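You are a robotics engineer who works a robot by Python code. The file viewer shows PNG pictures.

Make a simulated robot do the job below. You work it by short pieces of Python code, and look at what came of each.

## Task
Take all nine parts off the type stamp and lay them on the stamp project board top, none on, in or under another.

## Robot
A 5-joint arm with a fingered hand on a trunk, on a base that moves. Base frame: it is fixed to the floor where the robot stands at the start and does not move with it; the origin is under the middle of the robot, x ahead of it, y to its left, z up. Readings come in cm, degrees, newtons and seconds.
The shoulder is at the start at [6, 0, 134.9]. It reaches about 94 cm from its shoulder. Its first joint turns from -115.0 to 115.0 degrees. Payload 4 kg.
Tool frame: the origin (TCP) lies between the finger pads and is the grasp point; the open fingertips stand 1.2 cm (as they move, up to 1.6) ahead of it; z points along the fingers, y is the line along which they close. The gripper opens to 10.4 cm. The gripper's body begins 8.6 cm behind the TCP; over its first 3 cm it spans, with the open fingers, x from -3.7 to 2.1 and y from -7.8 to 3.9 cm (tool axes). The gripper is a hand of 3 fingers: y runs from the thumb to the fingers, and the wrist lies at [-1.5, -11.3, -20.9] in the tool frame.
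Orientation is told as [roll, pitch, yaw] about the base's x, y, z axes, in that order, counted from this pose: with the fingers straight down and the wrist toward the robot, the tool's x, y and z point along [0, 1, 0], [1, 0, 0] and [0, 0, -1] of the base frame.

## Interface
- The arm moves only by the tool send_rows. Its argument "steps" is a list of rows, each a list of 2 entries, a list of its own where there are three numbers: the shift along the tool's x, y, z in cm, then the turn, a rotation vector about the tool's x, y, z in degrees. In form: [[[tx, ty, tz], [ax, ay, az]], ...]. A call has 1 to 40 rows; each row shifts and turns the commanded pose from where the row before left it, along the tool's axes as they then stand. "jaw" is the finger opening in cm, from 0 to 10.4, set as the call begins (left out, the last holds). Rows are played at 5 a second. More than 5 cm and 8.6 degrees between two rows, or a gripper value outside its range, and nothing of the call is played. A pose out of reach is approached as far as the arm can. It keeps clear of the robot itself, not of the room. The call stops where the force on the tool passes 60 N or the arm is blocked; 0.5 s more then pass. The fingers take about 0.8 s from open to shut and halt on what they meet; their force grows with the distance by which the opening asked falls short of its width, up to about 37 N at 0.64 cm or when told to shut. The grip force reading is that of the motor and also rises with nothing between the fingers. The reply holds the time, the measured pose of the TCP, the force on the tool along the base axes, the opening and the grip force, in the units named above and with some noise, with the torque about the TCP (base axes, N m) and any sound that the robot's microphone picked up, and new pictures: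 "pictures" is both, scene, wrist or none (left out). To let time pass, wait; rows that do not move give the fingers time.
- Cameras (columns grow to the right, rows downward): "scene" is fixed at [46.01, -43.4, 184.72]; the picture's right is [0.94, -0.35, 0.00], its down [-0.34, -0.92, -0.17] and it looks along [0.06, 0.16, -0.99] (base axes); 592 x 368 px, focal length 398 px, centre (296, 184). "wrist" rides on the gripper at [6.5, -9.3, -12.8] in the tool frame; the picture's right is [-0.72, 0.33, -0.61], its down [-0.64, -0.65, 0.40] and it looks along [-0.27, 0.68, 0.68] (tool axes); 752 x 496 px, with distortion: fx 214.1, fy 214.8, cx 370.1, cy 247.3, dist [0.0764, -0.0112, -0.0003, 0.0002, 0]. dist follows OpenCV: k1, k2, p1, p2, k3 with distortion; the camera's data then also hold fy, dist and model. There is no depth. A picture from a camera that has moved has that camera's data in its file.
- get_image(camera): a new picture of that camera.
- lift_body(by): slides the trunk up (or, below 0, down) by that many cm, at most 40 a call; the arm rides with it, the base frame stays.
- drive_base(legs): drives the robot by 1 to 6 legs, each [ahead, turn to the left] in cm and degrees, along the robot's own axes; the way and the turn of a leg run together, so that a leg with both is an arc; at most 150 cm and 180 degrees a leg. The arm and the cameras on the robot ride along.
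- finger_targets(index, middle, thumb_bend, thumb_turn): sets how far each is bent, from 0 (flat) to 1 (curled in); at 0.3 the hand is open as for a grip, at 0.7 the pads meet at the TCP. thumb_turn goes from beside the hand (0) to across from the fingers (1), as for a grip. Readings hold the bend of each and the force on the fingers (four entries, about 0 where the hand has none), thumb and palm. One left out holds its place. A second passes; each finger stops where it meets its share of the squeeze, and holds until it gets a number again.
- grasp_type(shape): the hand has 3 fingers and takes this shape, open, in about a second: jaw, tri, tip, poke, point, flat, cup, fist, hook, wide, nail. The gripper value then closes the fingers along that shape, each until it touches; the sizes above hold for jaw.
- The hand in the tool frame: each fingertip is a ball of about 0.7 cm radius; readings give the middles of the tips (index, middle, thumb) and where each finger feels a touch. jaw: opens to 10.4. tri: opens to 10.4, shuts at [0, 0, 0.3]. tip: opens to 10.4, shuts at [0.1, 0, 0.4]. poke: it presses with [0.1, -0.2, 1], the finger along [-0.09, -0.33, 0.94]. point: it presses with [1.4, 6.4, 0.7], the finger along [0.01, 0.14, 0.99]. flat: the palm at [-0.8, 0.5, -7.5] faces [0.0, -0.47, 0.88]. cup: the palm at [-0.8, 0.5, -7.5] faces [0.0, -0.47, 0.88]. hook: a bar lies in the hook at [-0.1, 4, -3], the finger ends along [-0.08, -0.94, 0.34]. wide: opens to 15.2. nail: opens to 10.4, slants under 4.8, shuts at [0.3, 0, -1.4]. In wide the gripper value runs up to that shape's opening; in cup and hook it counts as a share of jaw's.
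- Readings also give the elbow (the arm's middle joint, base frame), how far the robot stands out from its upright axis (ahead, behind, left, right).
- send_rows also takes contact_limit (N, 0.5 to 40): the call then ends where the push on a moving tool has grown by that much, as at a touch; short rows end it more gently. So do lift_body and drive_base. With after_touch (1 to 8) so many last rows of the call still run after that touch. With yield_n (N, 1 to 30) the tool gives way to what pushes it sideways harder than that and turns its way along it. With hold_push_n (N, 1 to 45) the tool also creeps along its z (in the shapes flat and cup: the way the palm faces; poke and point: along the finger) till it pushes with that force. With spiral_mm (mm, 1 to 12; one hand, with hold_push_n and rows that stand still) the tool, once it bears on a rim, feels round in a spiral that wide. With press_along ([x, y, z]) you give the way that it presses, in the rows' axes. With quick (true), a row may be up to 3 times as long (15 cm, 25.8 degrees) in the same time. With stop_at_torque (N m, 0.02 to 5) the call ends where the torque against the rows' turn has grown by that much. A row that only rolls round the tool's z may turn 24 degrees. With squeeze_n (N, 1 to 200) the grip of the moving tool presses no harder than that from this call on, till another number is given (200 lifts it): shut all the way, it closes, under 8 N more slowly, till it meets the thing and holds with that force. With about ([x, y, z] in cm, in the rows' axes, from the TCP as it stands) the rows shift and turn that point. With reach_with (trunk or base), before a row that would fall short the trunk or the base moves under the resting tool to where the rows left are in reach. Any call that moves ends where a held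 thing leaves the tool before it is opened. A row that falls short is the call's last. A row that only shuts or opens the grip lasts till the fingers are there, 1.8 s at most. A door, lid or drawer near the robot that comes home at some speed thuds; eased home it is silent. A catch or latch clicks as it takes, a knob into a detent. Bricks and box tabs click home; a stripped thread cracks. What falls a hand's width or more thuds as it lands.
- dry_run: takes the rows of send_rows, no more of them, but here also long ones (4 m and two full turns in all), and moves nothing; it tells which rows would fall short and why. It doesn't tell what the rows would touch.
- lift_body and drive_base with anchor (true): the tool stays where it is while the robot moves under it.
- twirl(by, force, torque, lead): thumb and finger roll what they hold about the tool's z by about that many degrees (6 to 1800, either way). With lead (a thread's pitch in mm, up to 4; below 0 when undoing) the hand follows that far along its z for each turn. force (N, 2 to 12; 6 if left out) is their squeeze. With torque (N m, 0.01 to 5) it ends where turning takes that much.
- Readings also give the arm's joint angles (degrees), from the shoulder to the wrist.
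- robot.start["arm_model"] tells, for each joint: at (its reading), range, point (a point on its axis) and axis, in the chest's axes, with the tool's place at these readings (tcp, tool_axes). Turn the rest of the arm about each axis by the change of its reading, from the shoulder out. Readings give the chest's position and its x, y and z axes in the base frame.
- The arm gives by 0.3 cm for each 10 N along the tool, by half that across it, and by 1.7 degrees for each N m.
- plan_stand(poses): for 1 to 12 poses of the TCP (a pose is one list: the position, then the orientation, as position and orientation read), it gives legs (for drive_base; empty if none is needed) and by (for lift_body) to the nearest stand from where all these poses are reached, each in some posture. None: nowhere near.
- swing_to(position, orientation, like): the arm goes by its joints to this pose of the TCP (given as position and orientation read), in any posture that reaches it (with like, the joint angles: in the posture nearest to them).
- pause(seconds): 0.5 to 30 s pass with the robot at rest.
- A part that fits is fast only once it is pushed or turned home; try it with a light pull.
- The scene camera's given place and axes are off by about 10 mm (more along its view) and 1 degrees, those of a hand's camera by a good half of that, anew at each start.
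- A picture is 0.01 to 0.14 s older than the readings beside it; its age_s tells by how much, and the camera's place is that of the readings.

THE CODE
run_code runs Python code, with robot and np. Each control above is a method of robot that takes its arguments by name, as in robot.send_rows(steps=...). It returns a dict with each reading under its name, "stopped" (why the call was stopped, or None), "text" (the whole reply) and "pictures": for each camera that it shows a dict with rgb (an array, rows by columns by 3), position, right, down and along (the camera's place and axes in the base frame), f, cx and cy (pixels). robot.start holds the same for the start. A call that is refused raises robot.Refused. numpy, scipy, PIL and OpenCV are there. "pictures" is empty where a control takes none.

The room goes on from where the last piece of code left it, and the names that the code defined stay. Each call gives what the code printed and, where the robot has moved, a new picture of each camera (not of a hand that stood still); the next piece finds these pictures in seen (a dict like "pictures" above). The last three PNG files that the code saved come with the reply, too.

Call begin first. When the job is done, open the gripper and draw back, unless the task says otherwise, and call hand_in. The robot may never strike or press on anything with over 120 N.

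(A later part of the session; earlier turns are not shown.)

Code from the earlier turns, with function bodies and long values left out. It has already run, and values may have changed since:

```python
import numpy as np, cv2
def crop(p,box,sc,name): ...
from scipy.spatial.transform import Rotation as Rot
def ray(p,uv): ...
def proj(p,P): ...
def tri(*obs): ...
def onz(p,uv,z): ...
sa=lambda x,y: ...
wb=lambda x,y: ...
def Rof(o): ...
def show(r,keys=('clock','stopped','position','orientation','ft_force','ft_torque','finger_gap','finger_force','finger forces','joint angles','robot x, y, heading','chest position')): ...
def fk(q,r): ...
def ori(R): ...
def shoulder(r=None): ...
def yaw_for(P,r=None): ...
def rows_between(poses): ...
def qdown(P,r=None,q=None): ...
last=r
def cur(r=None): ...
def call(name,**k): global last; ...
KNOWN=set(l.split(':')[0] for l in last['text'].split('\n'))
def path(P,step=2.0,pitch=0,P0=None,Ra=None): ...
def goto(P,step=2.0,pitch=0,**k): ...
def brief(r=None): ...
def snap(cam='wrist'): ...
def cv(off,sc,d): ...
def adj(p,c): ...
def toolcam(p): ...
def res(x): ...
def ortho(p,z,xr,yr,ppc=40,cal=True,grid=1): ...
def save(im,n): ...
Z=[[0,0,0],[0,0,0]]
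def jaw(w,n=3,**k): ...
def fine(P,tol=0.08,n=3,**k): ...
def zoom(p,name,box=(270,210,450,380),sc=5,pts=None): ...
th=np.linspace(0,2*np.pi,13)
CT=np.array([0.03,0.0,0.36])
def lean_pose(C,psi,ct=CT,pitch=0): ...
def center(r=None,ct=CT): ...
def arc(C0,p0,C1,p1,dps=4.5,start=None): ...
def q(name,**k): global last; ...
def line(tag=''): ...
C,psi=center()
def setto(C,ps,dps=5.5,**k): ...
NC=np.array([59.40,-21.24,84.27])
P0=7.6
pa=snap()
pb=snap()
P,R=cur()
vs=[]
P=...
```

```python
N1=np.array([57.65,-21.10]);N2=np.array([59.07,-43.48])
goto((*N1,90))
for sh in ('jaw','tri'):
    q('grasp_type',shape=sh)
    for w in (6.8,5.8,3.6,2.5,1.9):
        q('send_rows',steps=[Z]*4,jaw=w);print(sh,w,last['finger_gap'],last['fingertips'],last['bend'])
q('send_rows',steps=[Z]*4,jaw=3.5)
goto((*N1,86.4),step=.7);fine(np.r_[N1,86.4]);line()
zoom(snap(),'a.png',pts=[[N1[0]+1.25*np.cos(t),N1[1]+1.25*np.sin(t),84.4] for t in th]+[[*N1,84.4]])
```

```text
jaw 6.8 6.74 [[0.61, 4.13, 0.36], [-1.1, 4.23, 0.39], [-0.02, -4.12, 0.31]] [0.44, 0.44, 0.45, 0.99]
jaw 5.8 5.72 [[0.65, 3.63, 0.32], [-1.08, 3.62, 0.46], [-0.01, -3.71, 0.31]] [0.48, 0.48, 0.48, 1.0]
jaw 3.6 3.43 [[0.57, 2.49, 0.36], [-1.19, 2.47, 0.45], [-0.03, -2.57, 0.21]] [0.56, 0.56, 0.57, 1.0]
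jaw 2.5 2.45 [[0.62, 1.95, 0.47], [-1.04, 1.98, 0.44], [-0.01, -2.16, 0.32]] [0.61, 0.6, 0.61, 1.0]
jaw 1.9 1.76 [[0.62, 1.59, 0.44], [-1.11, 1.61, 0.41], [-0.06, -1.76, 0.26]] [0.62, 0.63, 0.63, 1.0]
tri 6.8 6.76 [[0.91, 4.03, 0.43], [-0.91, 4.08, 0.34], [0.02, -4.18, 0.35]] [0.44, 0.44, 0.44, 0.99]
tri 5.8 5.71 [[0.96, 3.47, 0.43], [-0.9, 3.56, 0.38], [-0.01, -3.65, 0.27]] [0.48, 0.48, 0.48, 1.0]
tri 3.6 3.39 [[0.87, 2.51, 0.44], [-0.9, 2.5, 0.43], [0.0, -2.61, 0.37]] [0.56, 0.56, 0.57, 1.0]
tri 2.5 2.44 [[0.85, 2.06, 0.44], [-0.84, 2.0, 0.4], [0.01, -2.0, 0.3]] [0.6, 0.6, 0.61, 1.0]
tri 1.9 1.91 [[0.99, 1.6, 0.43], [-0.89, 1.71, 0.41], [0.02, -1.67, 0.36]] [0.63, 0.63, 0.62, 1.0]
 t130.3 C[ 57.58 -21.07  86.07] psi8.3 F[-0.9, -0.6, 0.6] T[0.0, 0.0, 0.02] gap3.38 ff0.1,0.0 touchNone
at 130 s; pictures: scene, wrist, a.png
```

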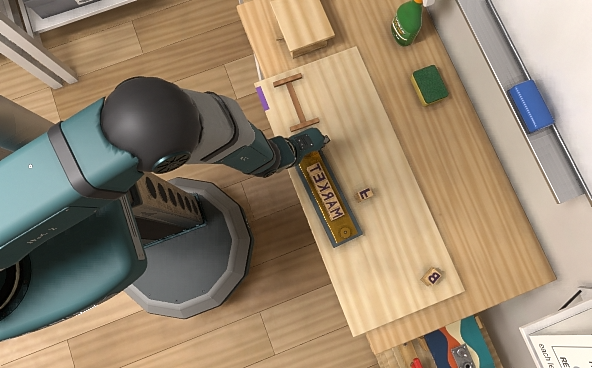

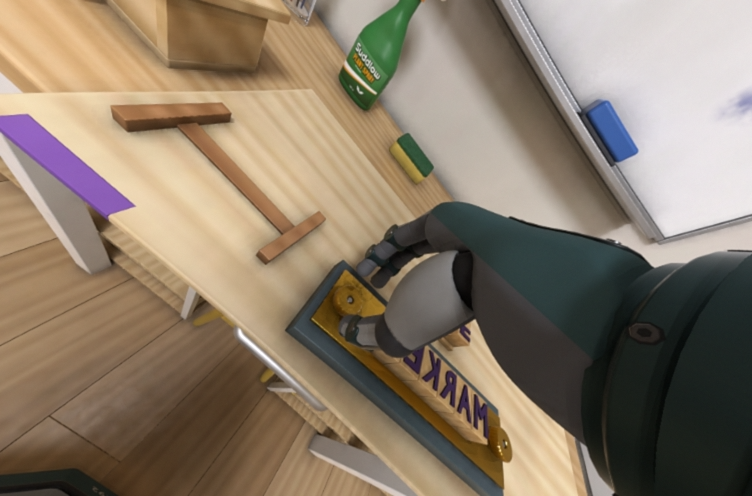

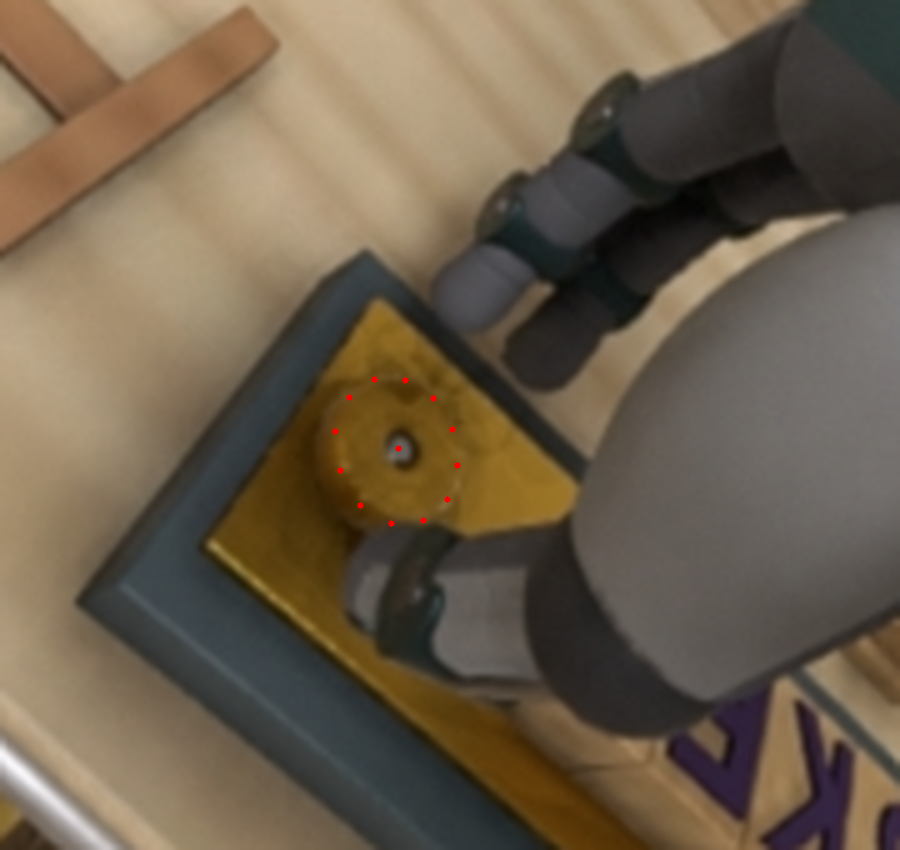

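```python
CT[:]=[0,-0.05,0.38]
NC=np.array([57.65,-21.05,84.3]);P0=yaw_for(NC)
goto((*N1,84.7),step=.3,contact_limit=3);line()
setto(NC,P0-12,dps=3);line('back')
q('send_rows',steps=[Z]*4,jaw=0,squeeze_n=6);line('shut');print(last['finger forces'],last['fingertips'])
q('send_rows',steps=[Z]*3,jaw=0,squeeze_n=20);line('shut');print(last['finger forces'],last['fingertips'])
pa=snap()
zoom(pa,'a.png',box=(310,240,420,360),sc=7)
```

```text
t131.9 C[ 57.6  -21.03  84.26] psi8.3 F[0.7, 0.0, 0.4] T[0.03, 0.01, 0.02] gap3.38 ff0.0,0.1 touchNone  
back t133.2 C[ 57.57 -21.15  84.39] psi-4.2 F[-0.3, -0.2, -0.3] T[0.0, 0.02, -0.01] gap3.38 ff0.1,0.0 touchNone  
shut t134.9 C[ 57.6  -21.15  84.41] psi-4.1 F[0.65, 0.13, 0.26] T[-0.01, -0.01, 0.01] gap1.84 ff3.9,3.6 touch[[0.69, 1.04, 0.57], [-0.48, 1.17, 0.33], [0.05, -1.14, 0.49]]  
[3.9, 1.6, 0.1, 0.0, 3.6, 0.0] [[0.98, 1.68, 0.48], [-0.94, 1.58, 0.48], [0.0, -1.81, 0.31]]
shut t136.0 C[ 57.66 -21.14  84.63] psi-4.2 F[0.61, -0.25, 2.47] T[0.02, 0.05, -0.02] gap1.62 ff6.9,11.8 touch[[0.66, 1.06, 0.67], [-0.57, 1.1, 0.62], [0.0, -1.16, 0.56]]  
[6.9, 5.2, 0.0, 0.0, 11.8, 0.0] [[0.9, 1.43, 0.39], [-0.98, 1.53, 0.36], [-0.01, -1.51, 0.21]]
at 136 s; pictures: scene, wrist, a.png
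```

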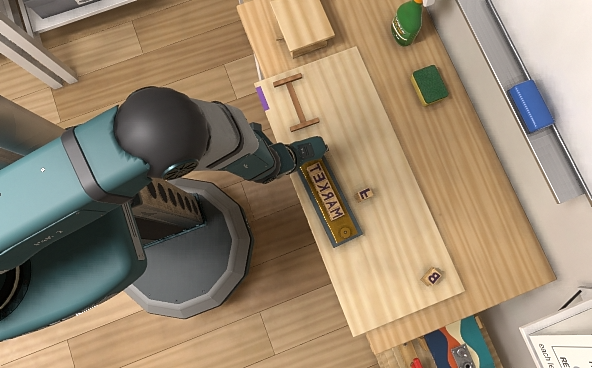

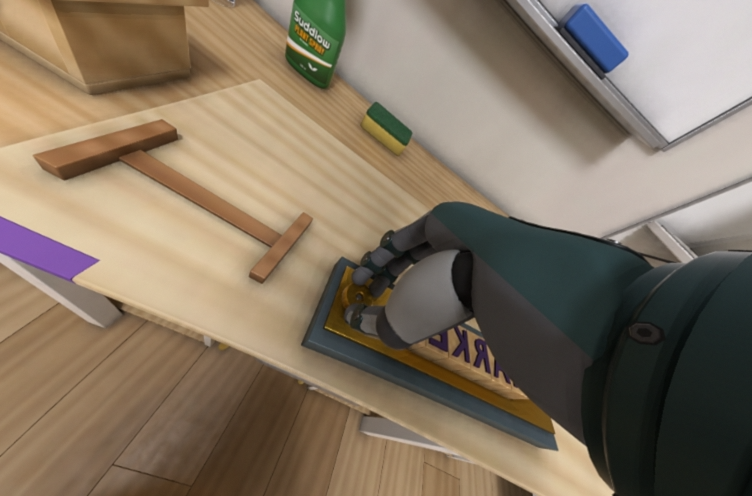

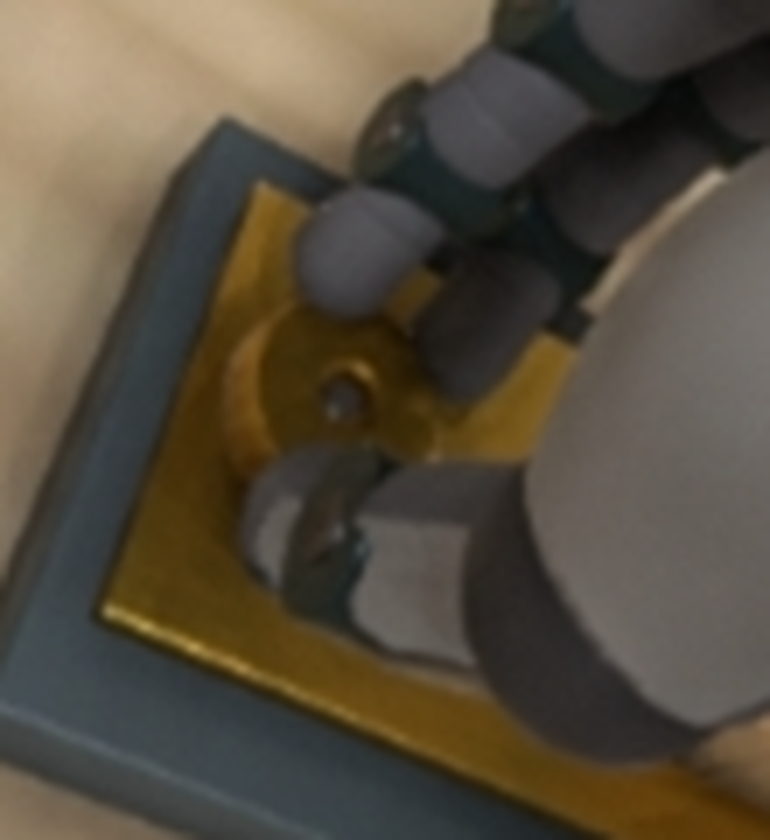

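```python
q('send_rows',steps=[Z]*2,jaw=3.0);line('open')
NC=np.array([57.65,-21.10,84.35])
setto(NC,P0-4,dps=3);line('up')
q('send_rows',steps=[[[0,0,.08],[0,0,0]]]*8+[Z,Z],contact_limit=3);line('down');print(last['finger forces'],last['fingertips'])
q('send_rows',steps=[Z]*4,jaw=0,squeeze_n=8,hold_push_n=4);line('shut');print(last['finger forces'],last['fingertips'])
q('send_rows',steps=[Z]*4,jaw=0,squeeze_n=22,hold_push_n=4);line('shut');print(last['finger forces'],last['fingertips'])
pa=snap()
zoom(pa,'a.png',box=(310,240,420,360),sc=7)
```

```text
open t137.2 C[ 57.69 -21.28  84.46] psi-4.1 F[0.43, -0.36, 1.38] T[-0.02, -0.03, -0.02] gap3.12 ff0.0,0.0 touchNone  
up t138.5 C[ 57.63 -20.86  84.44] psi4.0 F[0.0, -0.8, 0.2] T[0.02, 0.01, -0.05] gap3.13 ff0.0,0.0 touchNone  
down t140.4 C[ 57.61 -21.08  84.1 ] psi4.0 F[-1.0, 0.2, 2.0] T[-0.02, -0.06, 0.02] gap3.05 ff0.0,0.0 touch[None, [-1.24, 1.97, 1.21], None] stopped in row 7: the force on the tool changed by as much as was asked; the commanded pose now lies on the row's line, as far along as the tool got 
   >> ["stopped in row 7: the force on the tool changed by as much as was asked; the commanded pose now lies on the row's line, as far along as the tool got"]
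[0.0, 2.2, 0.1, 0.0, 0.0, 0.0] [[0.91, 2.18, 0.4], [-0.85, 2.14, 0.42], [-0.02, -2.32, 0.3]]
shut t141.8 C[ 57.69 -20.9   84.12] psi4.1 F[1.49, 0.01, 3.21] T[-0.01, -0.05, 0.02] gap1.95 ff2.4,6.8 touch[[0.48, 1.04, 0.28], [-0.97, 1.33, 0.7], [0.03, -1.26, 0.32]]  
[2.4, 8.3, 0.0, 0.0, 6.8, 0.1] [[0.88, 1.5, 0.28], [-0.9, 1.55, 0.35], [-0.01, -1.71, 0.3]]
shut t142.8 C[ 57.67 -20.9   84.09] psi4.1 F[1.25, 0.39, 3.35] T[-0.06, -0.09, -0.01] gap1.73 ff7.5,18.7 touch[[0.59, 1.06, 0.3], [-0.9, 1.2, 0.54], [-0.1, -1.19, 0.25]]  
[7.5, 15.0, 0.0, 0.1, 18.7, 0.0] [[0.95, 1.38, 0.24], [-0.87, 1.56, 0.4], [0.0, -1.69, 0.3]]
at 143 s; pictures: scene, wrist, a.png
```

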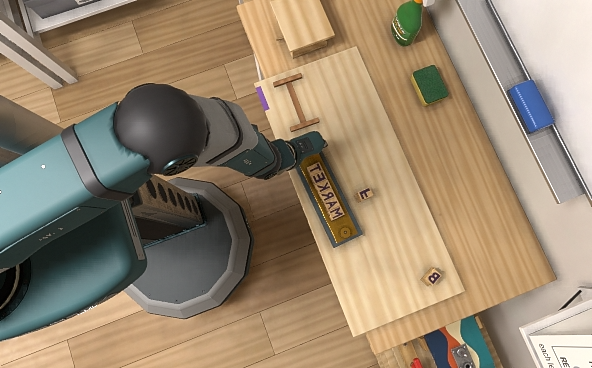

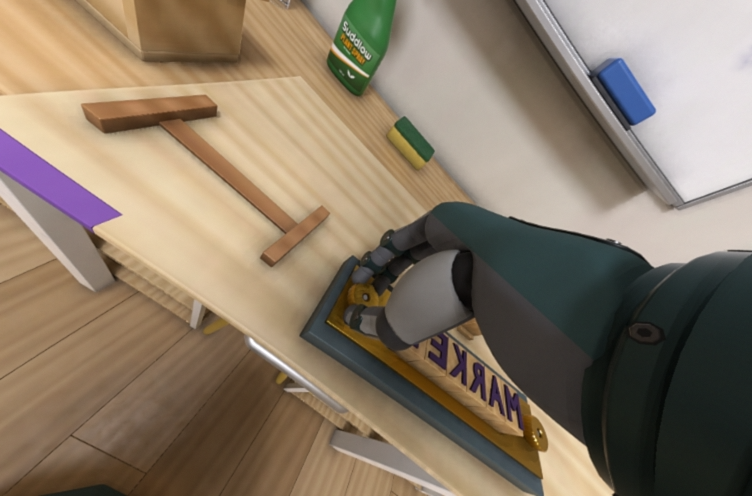

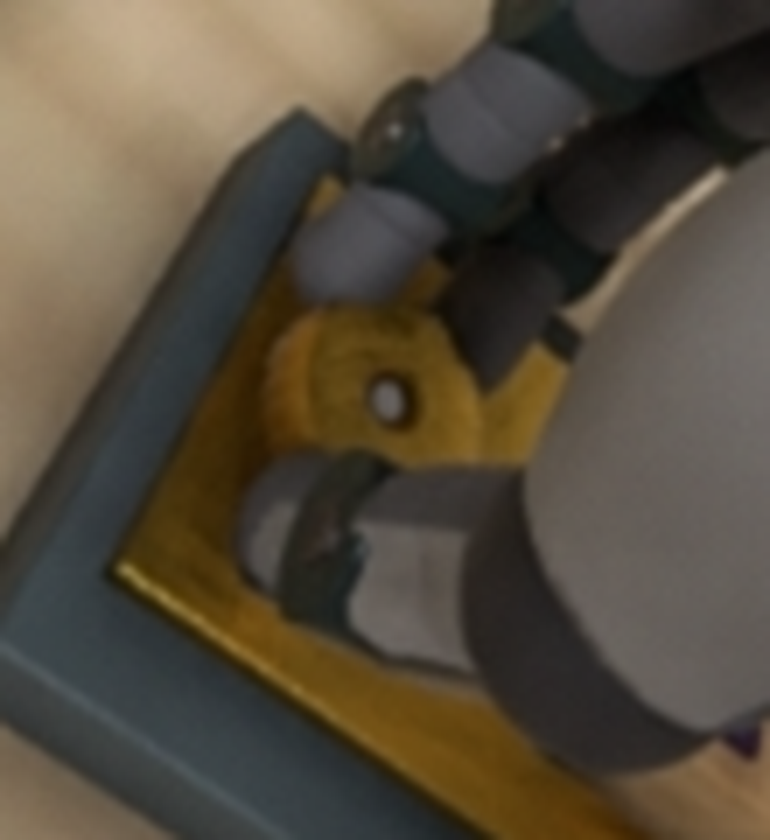

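```python
def line(tag=''):
    C,ps=center();r=last
    print(tag,f"t{r['clock']} C{C} psi{ps:.1f} F{r.get('mean force',r['ft_force'])} T{r['ft_torque']} gap{r['finger_gap']} ff{[r['finger forces'][i] for i in (0,1,4)]} touch{r.get('touch')}",(r['stopped'] or '')[:70])
    ex=[l for l in r['text'].split('\n') if l.split(':')[0] not in KNOWN|{'mean force','touch','joints allow a turn about the tool\'s z of'} and not l.startswith('stopped in')]
    if ex:print('   >>',ex)
C,psi=center()
for k in range(5):
    dC=np.array([0,-0.1,0]) if k==0 else 0
    q('send_rows',steps=arc(C,psi+4*k,C+dC,psi+4*k+4,dps=1.4)+[Z,Z],hold_push_n=4);line()
    if last['stopped'] or abs(last['ft_torque'][2])>0.5 or last['finger_gap']<1.55:break
zoom(snap(),'a.png',box=(310,240,420,360),sc=7)
```

```text
t144.0 C[ 57.68 -20.95  84.07] psi8.0 F[1.05, -0.57, 4.0] T[-0.01, -0.07, -0.09] gap1.73 ff[8.5, 12.9, 20.1] touch[[0.67, 0.99, 0.33], [-0.79, 1.2, 0.45], [0.06, -1.17, 0.29]] 
 t145.3 C[ 57.67 -20.97  84.09] psi11.9 F[1.09, -1.79, 4.02] T[0.04, 0.03, -0.09] gap1.72 ff[9.6, 14.3, 23.7] touch[[0.79, 1.03, 0.36], [-0.77, 1.16, 0.4], [0.09, -1.33, 0.29]] 
 t146.5 C[ 57.64 -20.89  84.17] psi15.8 F[0.86, -3.53, 4.76] T[0.09, -0.09, -0.19] gap1.73 ff[12.7, 14.8, 23.1] touch[[0.91, 1.06, 0.62], [-0.67, 1.26, 0.34], [-0.01, -1.19, 0.31]] 
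 t147.7 C[ 57.68 -20.81  84.1 ] psi19.9 F[1.24, -3.82, 4.88] T[0.12, -0.1, -0.16] gap1.67 ff[11.7, 14.5, 22.8] touch[[0.91, 1.1, 0.8], [-0.75, 1.19, 0.48], [-0.19, -1.31, 0.29]] 
 t149.1 C[ 57.59 -20.7   84.21] psi23.7 F[-0.34, -2.88, 4.1] T[0.16, -0.09, -0.13] gap1.67 ff[13.7, 13.0, 22.1] touch[[0.9, 1.11, 0.79], [-0.7, 1.18, 0.37], [-0.28, -1.21, 0.33]]
at 149 s; pictures: scene, wrist, a.png
```

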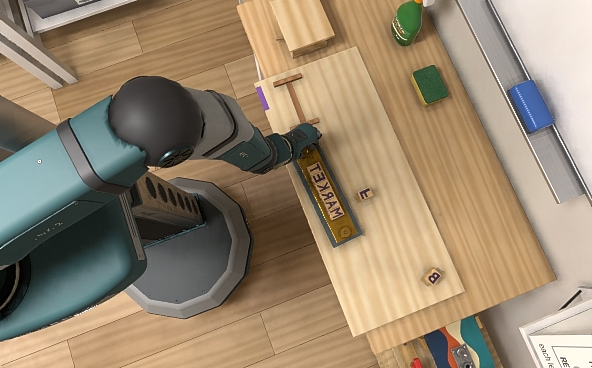

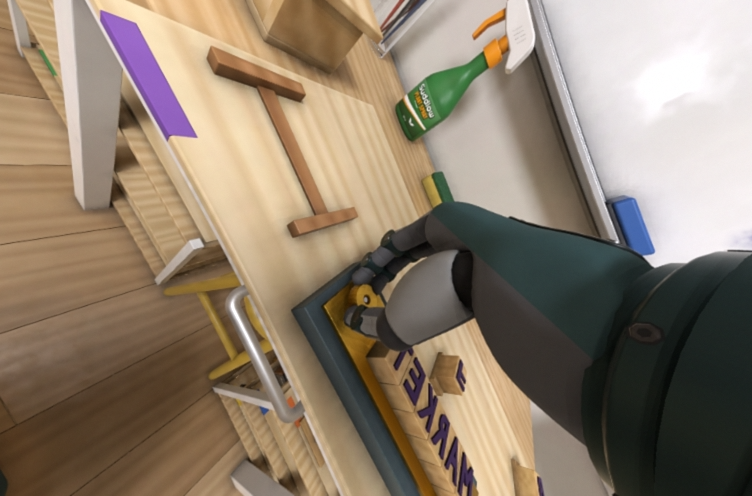

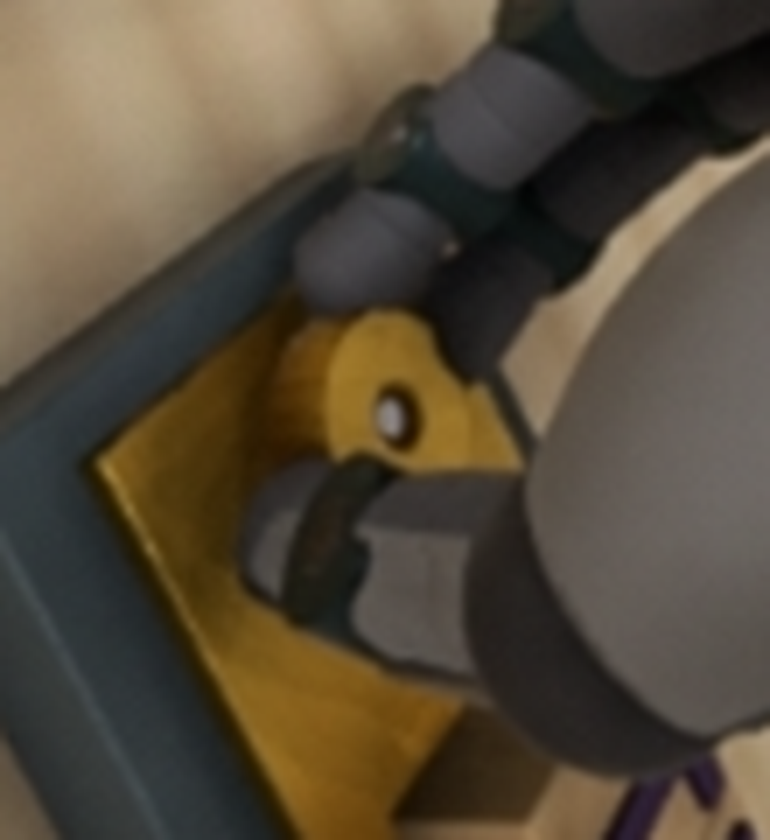

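```python
def release_up(z=87.5,w=3.2):
    q('send_rows',steps=[Z]*2,jaw=w)
    P,R=cur()
    n=int(np.ceil((z-P[2])/.6))
    q('send_rows',steps=rows_between([(P+np.array([0,0,(z-P[2])*k/n]),R) for k in range(n+1)]))
    C,ps=center();setto(C,yaw_for(C))
def avg(n=5):
    ps=[snap() for _ in range(n)];p=dict(ps[-1])
    p['rgb']=np.mean([x['rgb'].astype(float) for x in ps],0).round().astype(np.uint8)
    for k in('position','right','down','along'):p[k]=np.mean([x[k] for x in ps],0)
    return p
def look1():
    goto((68,-27,87.5));goto((68,-27,83.6),step=1);fine(np.array([68,-27,83.6]));q('pause',seconds=.5)
    p=avg();goto((68,-27,87.5));return p
release_up();line()
L1=look1()
save(ortho(L1,84.4,(55,60.5),(-24,-18),150),'a.png')
```

```text
t153.7 C[ 57.6  -20.63  86.81] psi8.2 F[-0.7, -0.3, 0.2] T[-0.03, 0.03, 0.01] gap3.31 ff[0.1, 0.1, 0.0] touchNone
at 160 s; pictures: scene, wrist, a.png
```

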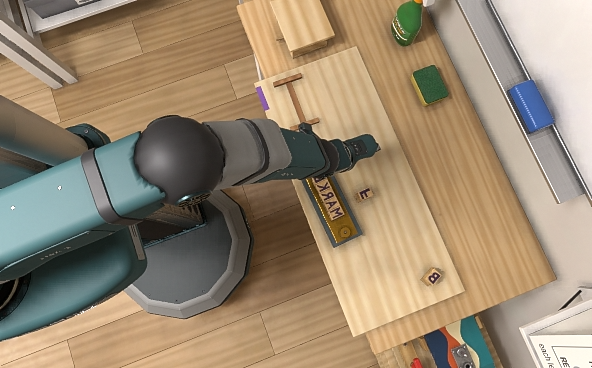

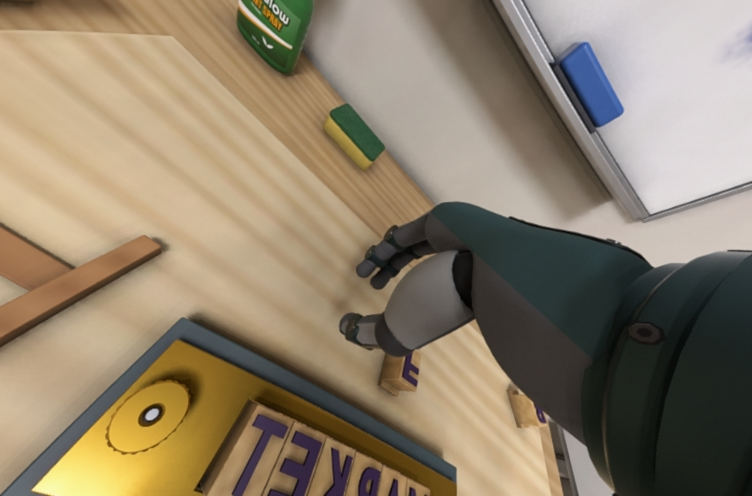

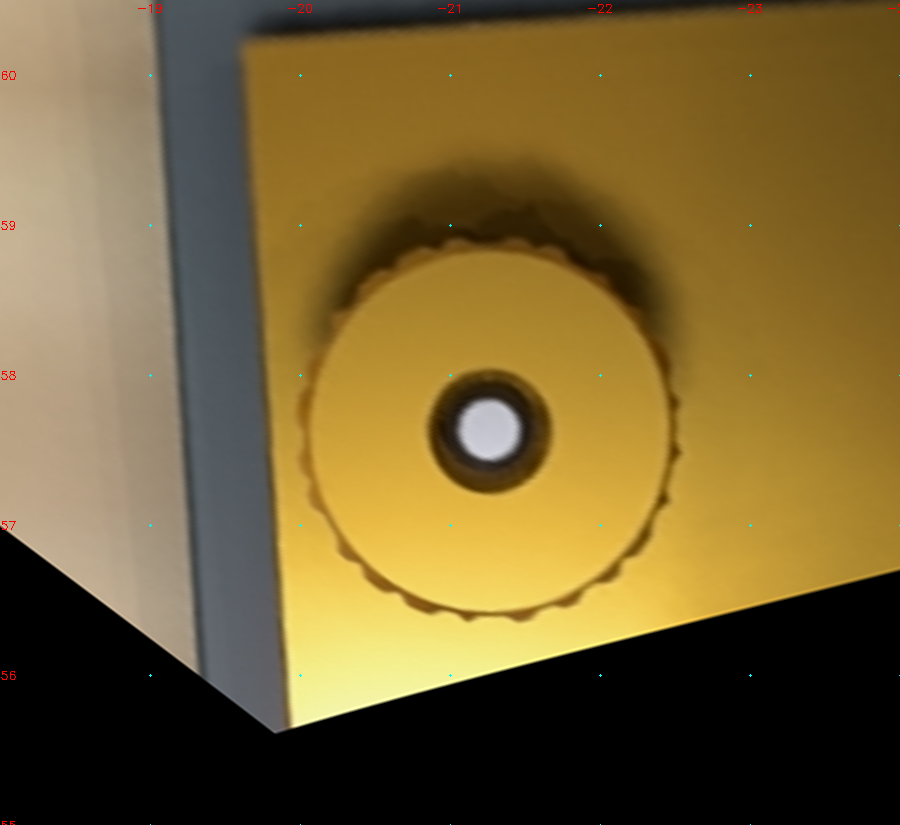

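```python
def knurl(p,c0,z=84.4,sc=100):
    im=ortho(p,z,(c0[0]-2,c0[0]+2),(c0[1]-2,c0[1]+2),sc,grid=0)
    f=im.astype(float);m=(f[...,2]>0.8*f[...,0])&(f[...,2]>110);m[:140]=0;m[260:]=0;m[:,:140]=0;m[:,260:]=0
    v,u=[a.mean() for a in np.nonzero(m)]
    t=np.radians(np.arange(0,360,.5));rr=np.linspace(1.1,1.45,70)*sc
    U=(u-np.outer(rr,np.sin(t))).astype(np.float32);V=(v-np.outer(rr,np.cos(t))).astype(np.float32)
    pol=cv2.remap(im,U,V,cv2.INTER_CUBIC)
    g=pol[22:38].astype(float).sum(2).mean(0);sel=(t>np.radians(135))&(t<=np.radians(285))
    gg=g[sel]-np.polyval(np.polyfit(t[sel],g[sel],3),t[sel])
    ph=np.degrees(np.angle((-gg*np.exp(24j*t[sel])).sum()))/24%15
    return np.array([c0[0]+2-(v+.5)/sc,c0[1]+2-(u+.5)/sc]),ph,pol
c,ph1,pol1=knurl(L1,N1);print(c,ph1)
q('grasp_type',shape='tip');q('send_rows',steps=[Z]*3,jaw=3.3)
CT[:]=[0.02,-0.03,0.36]
NC=np.array([57.62,-21.2,84.22]);P0=yaw_for(NC)
goto((*NC[:2],87.5));setto(NC+[0,0,1.5],P0-11);setto(NC+[0,0,1.5],P0-11);line()
def shift(d,n=1,tail=0,**k):
    R=cur()[1];v=[float(x) for x in R.T@np.array(d,float)/n]
    return q('send_rows',steps=[[v,[0,0,0]]]*n+[Z]*tail,**k)
shift([0,0,-1.7],14,contact_limit=3);line('down')
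q('send_rows',steps=[Z]*4,jaw=0,squeeze_n=12);line('shut')
C,psi=center()
for k in range(3):
    q('send_rows',steps=arc(C,psi+7.5*k,C,psi+7.5*k+7.5,dps=2.5)+[Z,Z]);line()
    if last['stopped'] or last['finger_gap']<1.7:break
release_up()
L2=look1();c,ph2,pol2=knurl(L2,N1);print(c,ph2)
save(cv2.resize(np.vstack([pol1,pol2]),None,fx=1.8,fy=2),'a.png')
```

```text
[ 57.63 -21.26] 9.284152631885519
 t167.1 C[ 57.58 -21.26  85.61] psi-3.2 F[-0.2, -0.5, 0.2] T[0.02, -0.01, -0.02] gap3.18 ff[0.1, 0.0, 0.0] touchNone 
down t170.3 C[ 57.65 -21.38  84.1 ] psi-3.3 F[0.5, -0.8, 1.5] T[0.05, 0.08, 0.04] gap3.19 ff[0.1, 0.1, 3.1] touch[None, None, [-0.51, -2.79, 1.29]] 
shut t172.4 C[ 57.52 -21.21  84.1 ] psi-3.2 F[-1.16, -0.11, 3.75] T[-0.02, 0.09, 0.01] gap2.12 ff[10.0, 0.0, 15.3] touch[[0.12, 1.44, 0.37], None, [-0.16, -1.19, 0.5]] 
 t173.5 C[ 57.44 -21.46  84.16] psi4.1 F[0.62, -0.43, 1.43] T[0.03, 0.05, -0.07] gap2.1 ff[12.2, 0.0, 11.7] touch[[0.16, 1.5, 0.4], None, [0.25, -1.05, 0.38]] 
 t175.0 C[ 57.47 -21.53  84.18] psi11.5 F[-0.38, -1.43, 3.57] T[0.01, 0.05, -0.16] gap2.13 ff[13.8, 0.1, 15.6] touch[[0.12, 1.55, 0.39], None, [0.36, -1.21, 0.46]] 
 t176.1 C[ 57.5  -21.51  84.19] psi19.1 F[0.97, -1.2, 3.17] T[0.02, 0.03, -0.15] gap2.16 ff[14.2, 0.0, 15.7] touch[[0.1, 1.45, 0.31], None, [0.13, -1.21, 0.54]] 
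[ 57.72 -21.17] 4.999830929483497
at 186 s; pictures: scene, wrist, a.png
```

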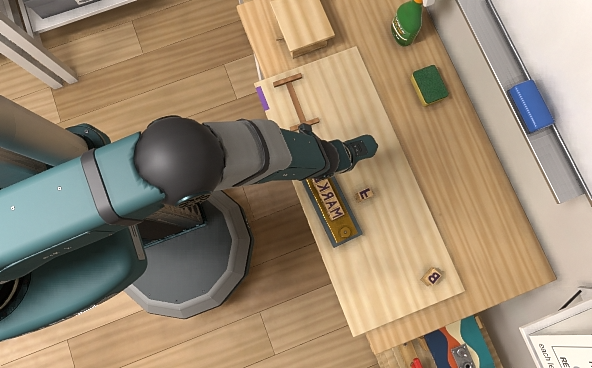

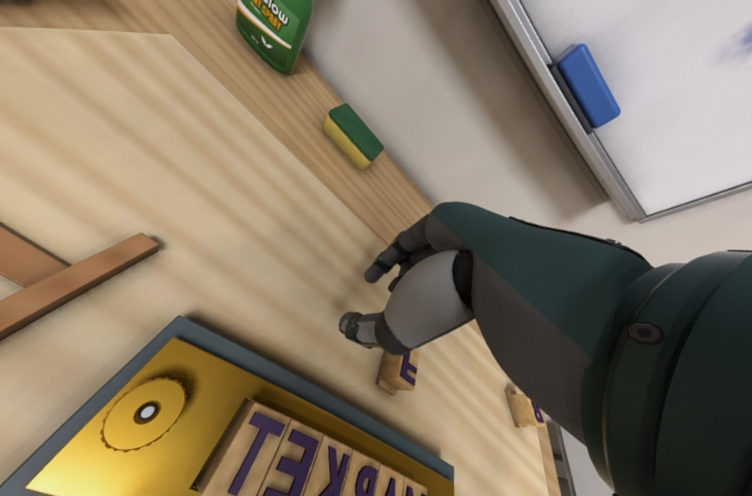

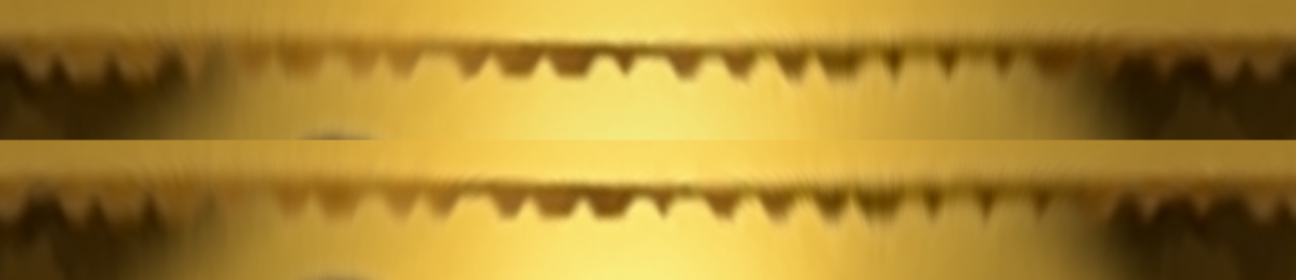

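```python
NC=np.array([57.67,-21.2,84.2]);P0=yaw_for(NC)
A=NC+[0,0,3]
goto(A+[0,0,.36]);setto(A,P0);line()
ps=0
for tgt in (-15,-30,-25,-15,0,15,30,25,15,0,-15,-30,30,-30,30,0):
    q('send_rows',steps=arc(A,P0+ps,A,P0+tgt,dps=4)+[Z,Z]);ps=tgt
    C,p_=center();print(tgt,last['clock'],C-A,round(p_-P0-tgt,1),last['joint angles'],last['chest position'])
```

```text
t188.7 C[ 57.67 -21.28  87.05] psi8.1 F[0.0, 0.1, 0.3] T[0.0, 0.02, 0.01] gap3.33 ff[0.0, 0.0, 0.0] touchNone 
-15 190.0 [-0.02 -0.08 -0.01] -0.2 [-97.4, 71.1, 0.0, 100.1, 0.0, -29.2, 17.6] [3.7, -24.26, 134.95]
-30 191.3 [0.15 0.06 0.08] -0.2 [-96.5, 73.0, 0.0, 102.3, 0.0, -38.1, 36.3] [3.71, -24.26, 134.95]
-25 192.2 [0.11 0.01 0.04] -0.4 [-96.8, 72.2, 0.0, 101.5, 0.0, -34.4, 29.9] [3.71, -24.26, 134.95]
-15 193.4 [0.14 0.03 0.09] -0.1 [-97.4, 71.1, 0.0, 100.0, 0.0, -29.1, 17.5] [3.71, -24.27, 134.95]
0 194.9 [-0.08 -0.03 -0.14] -0.1 [-98.5, 70.6, 0.0, 98.9, 0.0, -26.5, 0.1] [3.71, -24.26, 134.95]
15 196.2 [ 0.05 -0.01  0.05] 0.0 [-99.8, 70.5, 0.0, 99.3, 0.0, -28.0, -17.2] [3.71, -24.27, 134.95]
30 197.8 [ 0.04  0.15 -0.05] -0.1 [-101.1, 71.4, 0.0, 101.2, 0.0, -35.0, -35.1] [3.71, -24.26, 134.95]
25 198.9 [ 0.02 -0.13  0.03] 0.1 [-100.6, 70.9, 0.0, 100.4, 0.0, -31.8, -29.4] [3.71, -24.26, 134.95]
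15 200.0 [ 0.21  0.11 -0.12] -0.2 [-99.9, 70.6, 0.0, 98.9, 0.0, -27.5, -17.3] [3.71, -24.25, 134.95]
0 201.3 [ 0.13 -0.06  0.04] 0.2 [-98.6, 70.6, 0.0, 98.5, 0.0, -25.6, -0.1] [3.71, -24.26, 134.95]
-15 202.6 [-0.01  0.02 -0.02] -0.1 [-97.4, 71.1, 0.0, 100.0, 0.0, -29.2, 17.5] [3.71, -24.26, 134.95]
-30 204.2 [ 0.04 -0.06  0.11] 0.0 [-96.5, 72.9, 0.0, 102.6, 0.0, -38.1, 35.9] [3.71, -24.26, 134.95]
30 207.7 [ 0.14 -0.14  0.11] -0.2 [-101.1, 71.3, 0.0, 101.3, 0.0, -34.8, -35.1] [3.72, -24.26, 134.95]
-30 211.2 [0.06 0.1  0.09] -0.2 [-96.5, 72.9, 0.0, 102.4, 0.0, -38.0, 36.1] [3.71, -24.26, 134.95]
30 214.7 [-0.02  0.01  0.02] -0.1 [-101.1, 71.4, 0.0, 101.2, 0.0, -34.9, -35.2] [3.71, -24.26, 134.95]
0 216.8 [0.03 0.   0.09] 0.2 [-98.5, 70.4, 0.0, 98.7, 0.0, -25.8, -0.2] [3.71, -24.25, 134.95]
at 217 s; pictures: scene, wrist
```

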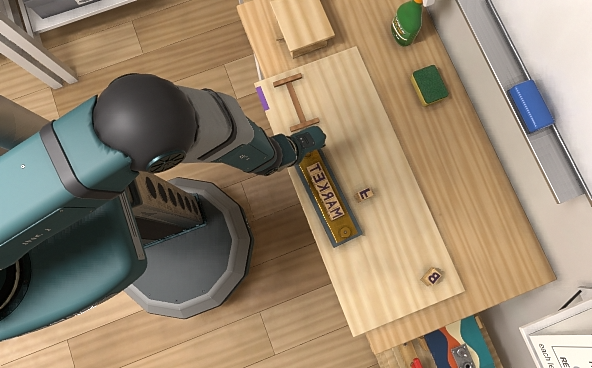

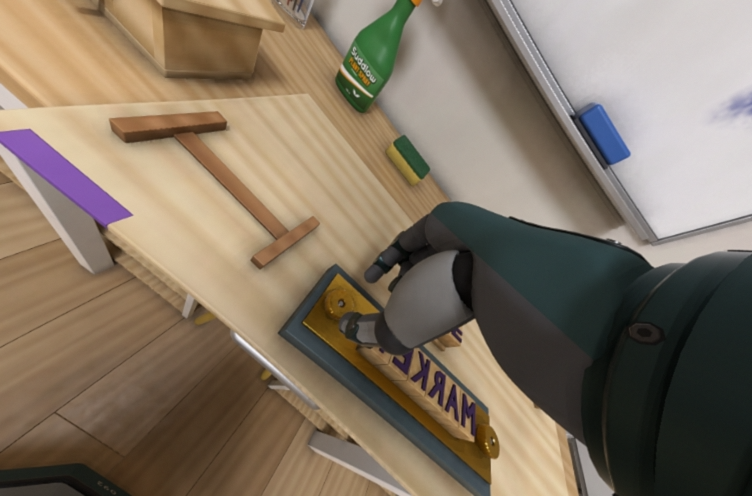

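```python
P_,R_=lean_pose(A,P0);CMD=[P_+np.array([.055,0,.025]),R_]
def mv(poses,tail=0,**k):
    rows=rows_between([tuple(CMD)]+list(poses))+[Z]*tail
    r=q('send_rows',steps=rows,**k)
    if r['stopped'] or 'hold_push_n' in k or 'yield_n' in k: CMD[:]=cur()
    elif len(poses): CMD[:]=poses[-1]
    return r
def cmdc(): return CMD[0]+CMD[1]@CT,np.degrees(np.arctan2(CMD[1][1,1],CMD[1][0,1]))
def sweep(C1,p1,dps=4,step=.5,fr=None):
    C0,p0=fr or cmdc();C1=np.array(C1,float)
    n=max(1,int(np.ceil(abs(p1-p0)/dps-1e-6)),int(np.ceil(np.linalg.norm(C1-C0)/step-1e-6)))
    return [lean_pose(C0+(C1-C0)*t,p0+(p1-p0)*t) for t in np.linspace(0,1,n+1)[1:]]
def stroke(C,amp,sq,parts=2,up=.25,verbose=True,gapmin=1.7):
    C=np.array(C,float);p0=yaw_for(C)
    U=C+[0,0,up]
    mv(sweep(U,cmdc()[1])+sweep(U,p0-amp,dps=5,fr=(U,cmdc()[1]))+sweep(C,p0-amp,fr=(U,p0-amp)),tail=1)
    if last['stopped']: line('ret');return False
    mv([],tail=4,jaw=0,squeeze_n=sq)
    if verbose: line('shut')
    if last['finger_gap']<gapmin or last['stopped']: line('bad grip');return False
    for k in range(parts):
        mv(sweep(C+[0,0,.1*2*amp/360*(k+1)/parts],p0-amp+2*amp*(k+1)/parts,dps=3.2),tail=2)
        if verbose or k==parts-1: line('  ')
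        if last['finger_gap']<gapmin or last['stopped']: line('lost');return False
    return True
def opn(w=3.2): mv([],tail=1,jaw=w)
mv(sweep(NC+[0,0,.4],P0),tail=1);line()
for i in range(4):
    if not stroke(NC,25,13,parts=3):break
    opn()
```

```text
t218.4 C[ 57.71 -21.25  84.64] psi8.2 F[0.0, 0.5, -0.2] T[0.0, 0.01, -0.01] gap3.33 ff[0.0, 0.1, 0.0] touchNone 
shut t222.3 C[ 57.51 -21.25  84.18] psi-16.9 F[-0.6, -0.5, 0.38] T[0.0, 0.01, -0.01] gap2.07 ff[5.4, 0.0, 6.4] touch[[0.14, 1.28, 0.38], None, [0.14, -1.15, 0.4]] 
   t224.2 C[ 57.51 -21.43  84.23] psi-0.6 F[-0.92, -3.59, 0.04] T[-0.06, -0.03, -0.14] gap2.17 ff[12.8, 0.0, 11.3] touch[[0.13, 1.37, 0.32], None, [0.33, -1.1, 0.28]] 
   t226.2 C[ 57.84 -21.66  84.29] psi16.0 F[1.86, -6.08, 0.3] T[0.03, -0.07, -0.1] gap2.05 ff[12.5, 0.1, 10.1] touch[[0.14, 1.35, 0.28], None, [-0.02, -1.01, 0.1]] 
   t227.9 C[ 57.91 -21.33  84.29] psi32.7 F[3.33, -6.22, 0.26] T[0.0, -0.04, -0.07] gap2.2 ff[12.0, 0.0, 11.0] touch[[0.13, 1.27, 0.34], None, [-0.02, -1.07, 0.25]] 
shut t234.6 C[ 57.57 -21.22  84.06] psi-17.2 F[0.71, -0.4, 2.28] T[0.0, -0.06, 0.01] gap2.04 ff[14.5, 0.0, 10.9] touch[[0.14, 1.26, 0.54], None, [0.21, -1.3, 0.24]] 
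   t236.3 C[ 57.67 -21.37  84.14] psi-0.5 F[1.41, -2.47, 0.5] T[0.02, -0.05, -0.12] gap1.93 ff[13.7, 0.1, 11.0] touch[[0.2, 1.15, 0.42], None, [0.28, -1.31, 0.32]] 
   t238.0 C[ 57.75 -21.35  84.24] psi15.9 F[2.81, -1.75, -1.01] T[-0.01, -0.03, -0.11] gap1.99 ff[13.6, 0.0, 9.7] touch[[0.16, 1.18, 0.4], None, [0.09, -1.31, 0.19]] 
   t239.7 C[ 57.9  -21.28  84.27] psi32.8 F[5.1, -0.49, 0.47] T[0.06, -0.08, -0.06] gap1.92 ff[15.4, 0.0, 9.6] touch[[0.07, 1.35, 0.43], None, [-0.02, -1.22, 0.18]] 
shut t246.4 C[ 57.71 -21.16  84.21] psi-17.0 F[0.1, -0.57, 0.05] T[-0.02, -0.01, 0.04] gap2.22 ff[10.9, 0.1, 10.9] touch[[0.1, 1.08, 0.43], None, [0.07, -1.4, 0.31]] 
   t248.2 C[ 57.72 -21.25  84.17] psi-0.4 F[1.11, -1.26, 1.04] T[0.0, 0.01, -0.05] gap2.22 ff[12.7, 0.0, 11.0] touch[[0.11, 1.19, 0.38], None, [0.14, -1.29, 0.27]] 
   t249.8 C[ 57.87 -21.31  84.19] psi16.3 F[2.21, 0.18, 0.37] T[0.02, -0.05, -0.05] gap2.07 ff[12.9, 0.1, 9.9] touch[[0.15, 1.23, 0.4], None, [0.11, -1.24, 0.2]] 
   t251.5 C[ 57.81 -21.28  84.37] psi32.8 F[3.93, -0.08, 0.22] T[0.05, -0.07, -0.03] gap2.02 ff[14.2, 0.1, 9.9] touch[[0.19, 1.29, 0.46], None, [0.0, -1.12, 0.16]] 
shut t258.2 C[ 57.67 -21.38  84.16] psi-17.2 F[-0.42, -0.66, 3.36] T[0.02, 0.05, 0.0] gap1.77 ff[13.1, 0.0, 16.2] touch[[0.07, 1.07, 0.53], None, [0.0, -1.29, 0.49]] 
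   t260.1 C[ 57.72 -21.33  84.2 ] psi-0.5 F[1.25, -0.3, 0.78] T[-0.01, 0.0, -0.06] gap1.79 ff[12.4, 0.0, 10.8] touch[[0.07, 1.18, 0.42], None, [0.19, -1.3, 0.31]] 
   t261.8 C[ 57.72 -21.27  84.2 ] psi16.1 F[1.51, 0.45, 2.64] T[-0.01, -0.08, -0.08] gap1.74 ff[17.4, 0.0, 12.0] touch[[0.07, 1.31, 0.63], None, [0.11, -1.28, 0.28]] 
   t263.6 C[ 57.84 -21.16  84.32] psi32.9 F[2.97, -0.84, 2.2] T[0.06, -0.13, -0.06] gap1.69 ff[18.8, 0.1, 11.7] touch[[0.11, 1.33, 0.66], None, [0.04, -1.22, 0.27]] 
lost t263.6 C[ 57.84 -21.16  84.32] psi32.9 F[2.97, -0.84, 2.2] T[0.06, -0.13, -0.06] gap1.69 ff[18.8, 0.1, 11.7] touch[[0.11, 1.33, 0.66], None, [0.04, -1.22, 0.27]]
at 264 s; pictures: scene, wrist
```

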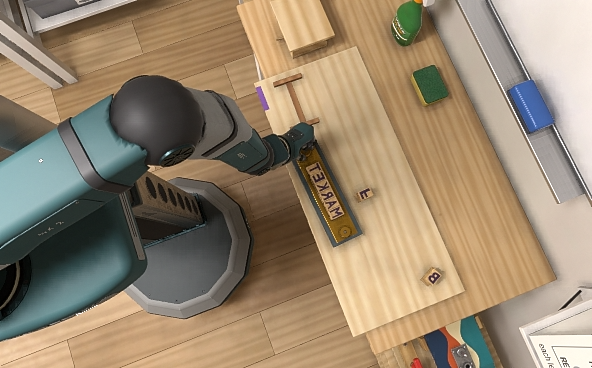

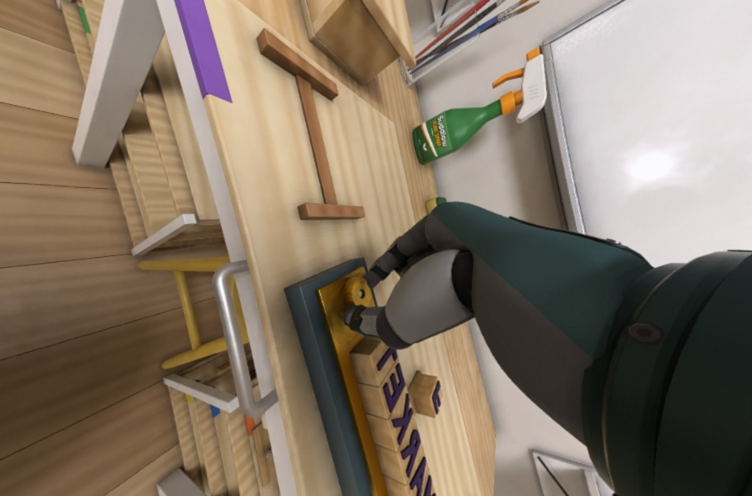

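```python
def go(P,step=1.5,tail=0,**k):
    # tracked move of the TCP, fingers down at the end
    P=np.array(P,float);C=P+Rof([0,0,yaw_for(P)])@CT
    return mv(sweep(C,yaw_for(P),dps=5,step=step),tail=tail,**k)
def up(z,step=.6,**k):
    P,R=CMD;n=max(1,int(np.ceil(abs(z-P[2])/step)))
    return mv([(P+np.array([0,0,(z-P[2])*i/n]),R) for i in range(1,n+1)],**k)
def resync(n=8):
    # estimate the commanded pose as the mean over small moves
    errs=[];P,R=CMD[0].copy(),CMD[1].copy();re=[]
    for i in range(n):
        d=np.array([.5*np.cos(2.4*i),.5*np.sin(2.4*i),.4*(i%2)])
        Ri=Rot.from_euler('z',yaw_for(P+d)-yaw_for(P),degrees=True).as_matrix()@R
        mv([(P+d,Ri)],tail=2);errs.append(cur()[0]-CMD[0]);re.append(Rot.from_matrix(cur()[1]@CMD[1].T).as_rotvec())
    e=np.mean(errs,0);CMD[0]=CMD[0]+e;CMD[1]=Rot.from_rotvec(np.mean(re,0)).as_matrix()@CMD[1]
    return e
def look1():
    go((68,-27,87.5));go((68,-27,83.6),step=1,tail=3)
    p=avg();go((68,-27,87.5));return p
opn();up(87.5);go((*NC[:2],87.5))
L3=look1();c,ph3,pol3=knurl(L3,N1);print(c,ph3)
save(cv2.resize(np.vstack([pol1,pol2,pol3]),None,fx=1.8,fy=2),'a.png')
go((57,-27,87.5),tail=3);p=avg()
save(np.hstack([ortho(L3,84.4,(55,60.5),(-24,-18),100),ortho(p,84.4,(55,60.5),(-24,-18),100)]),'b.png')
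```

```text
[ 57.5  -20.96] 7.835243475071077
at 275 s; pictures: scene, wrist, a.png, b.png
```

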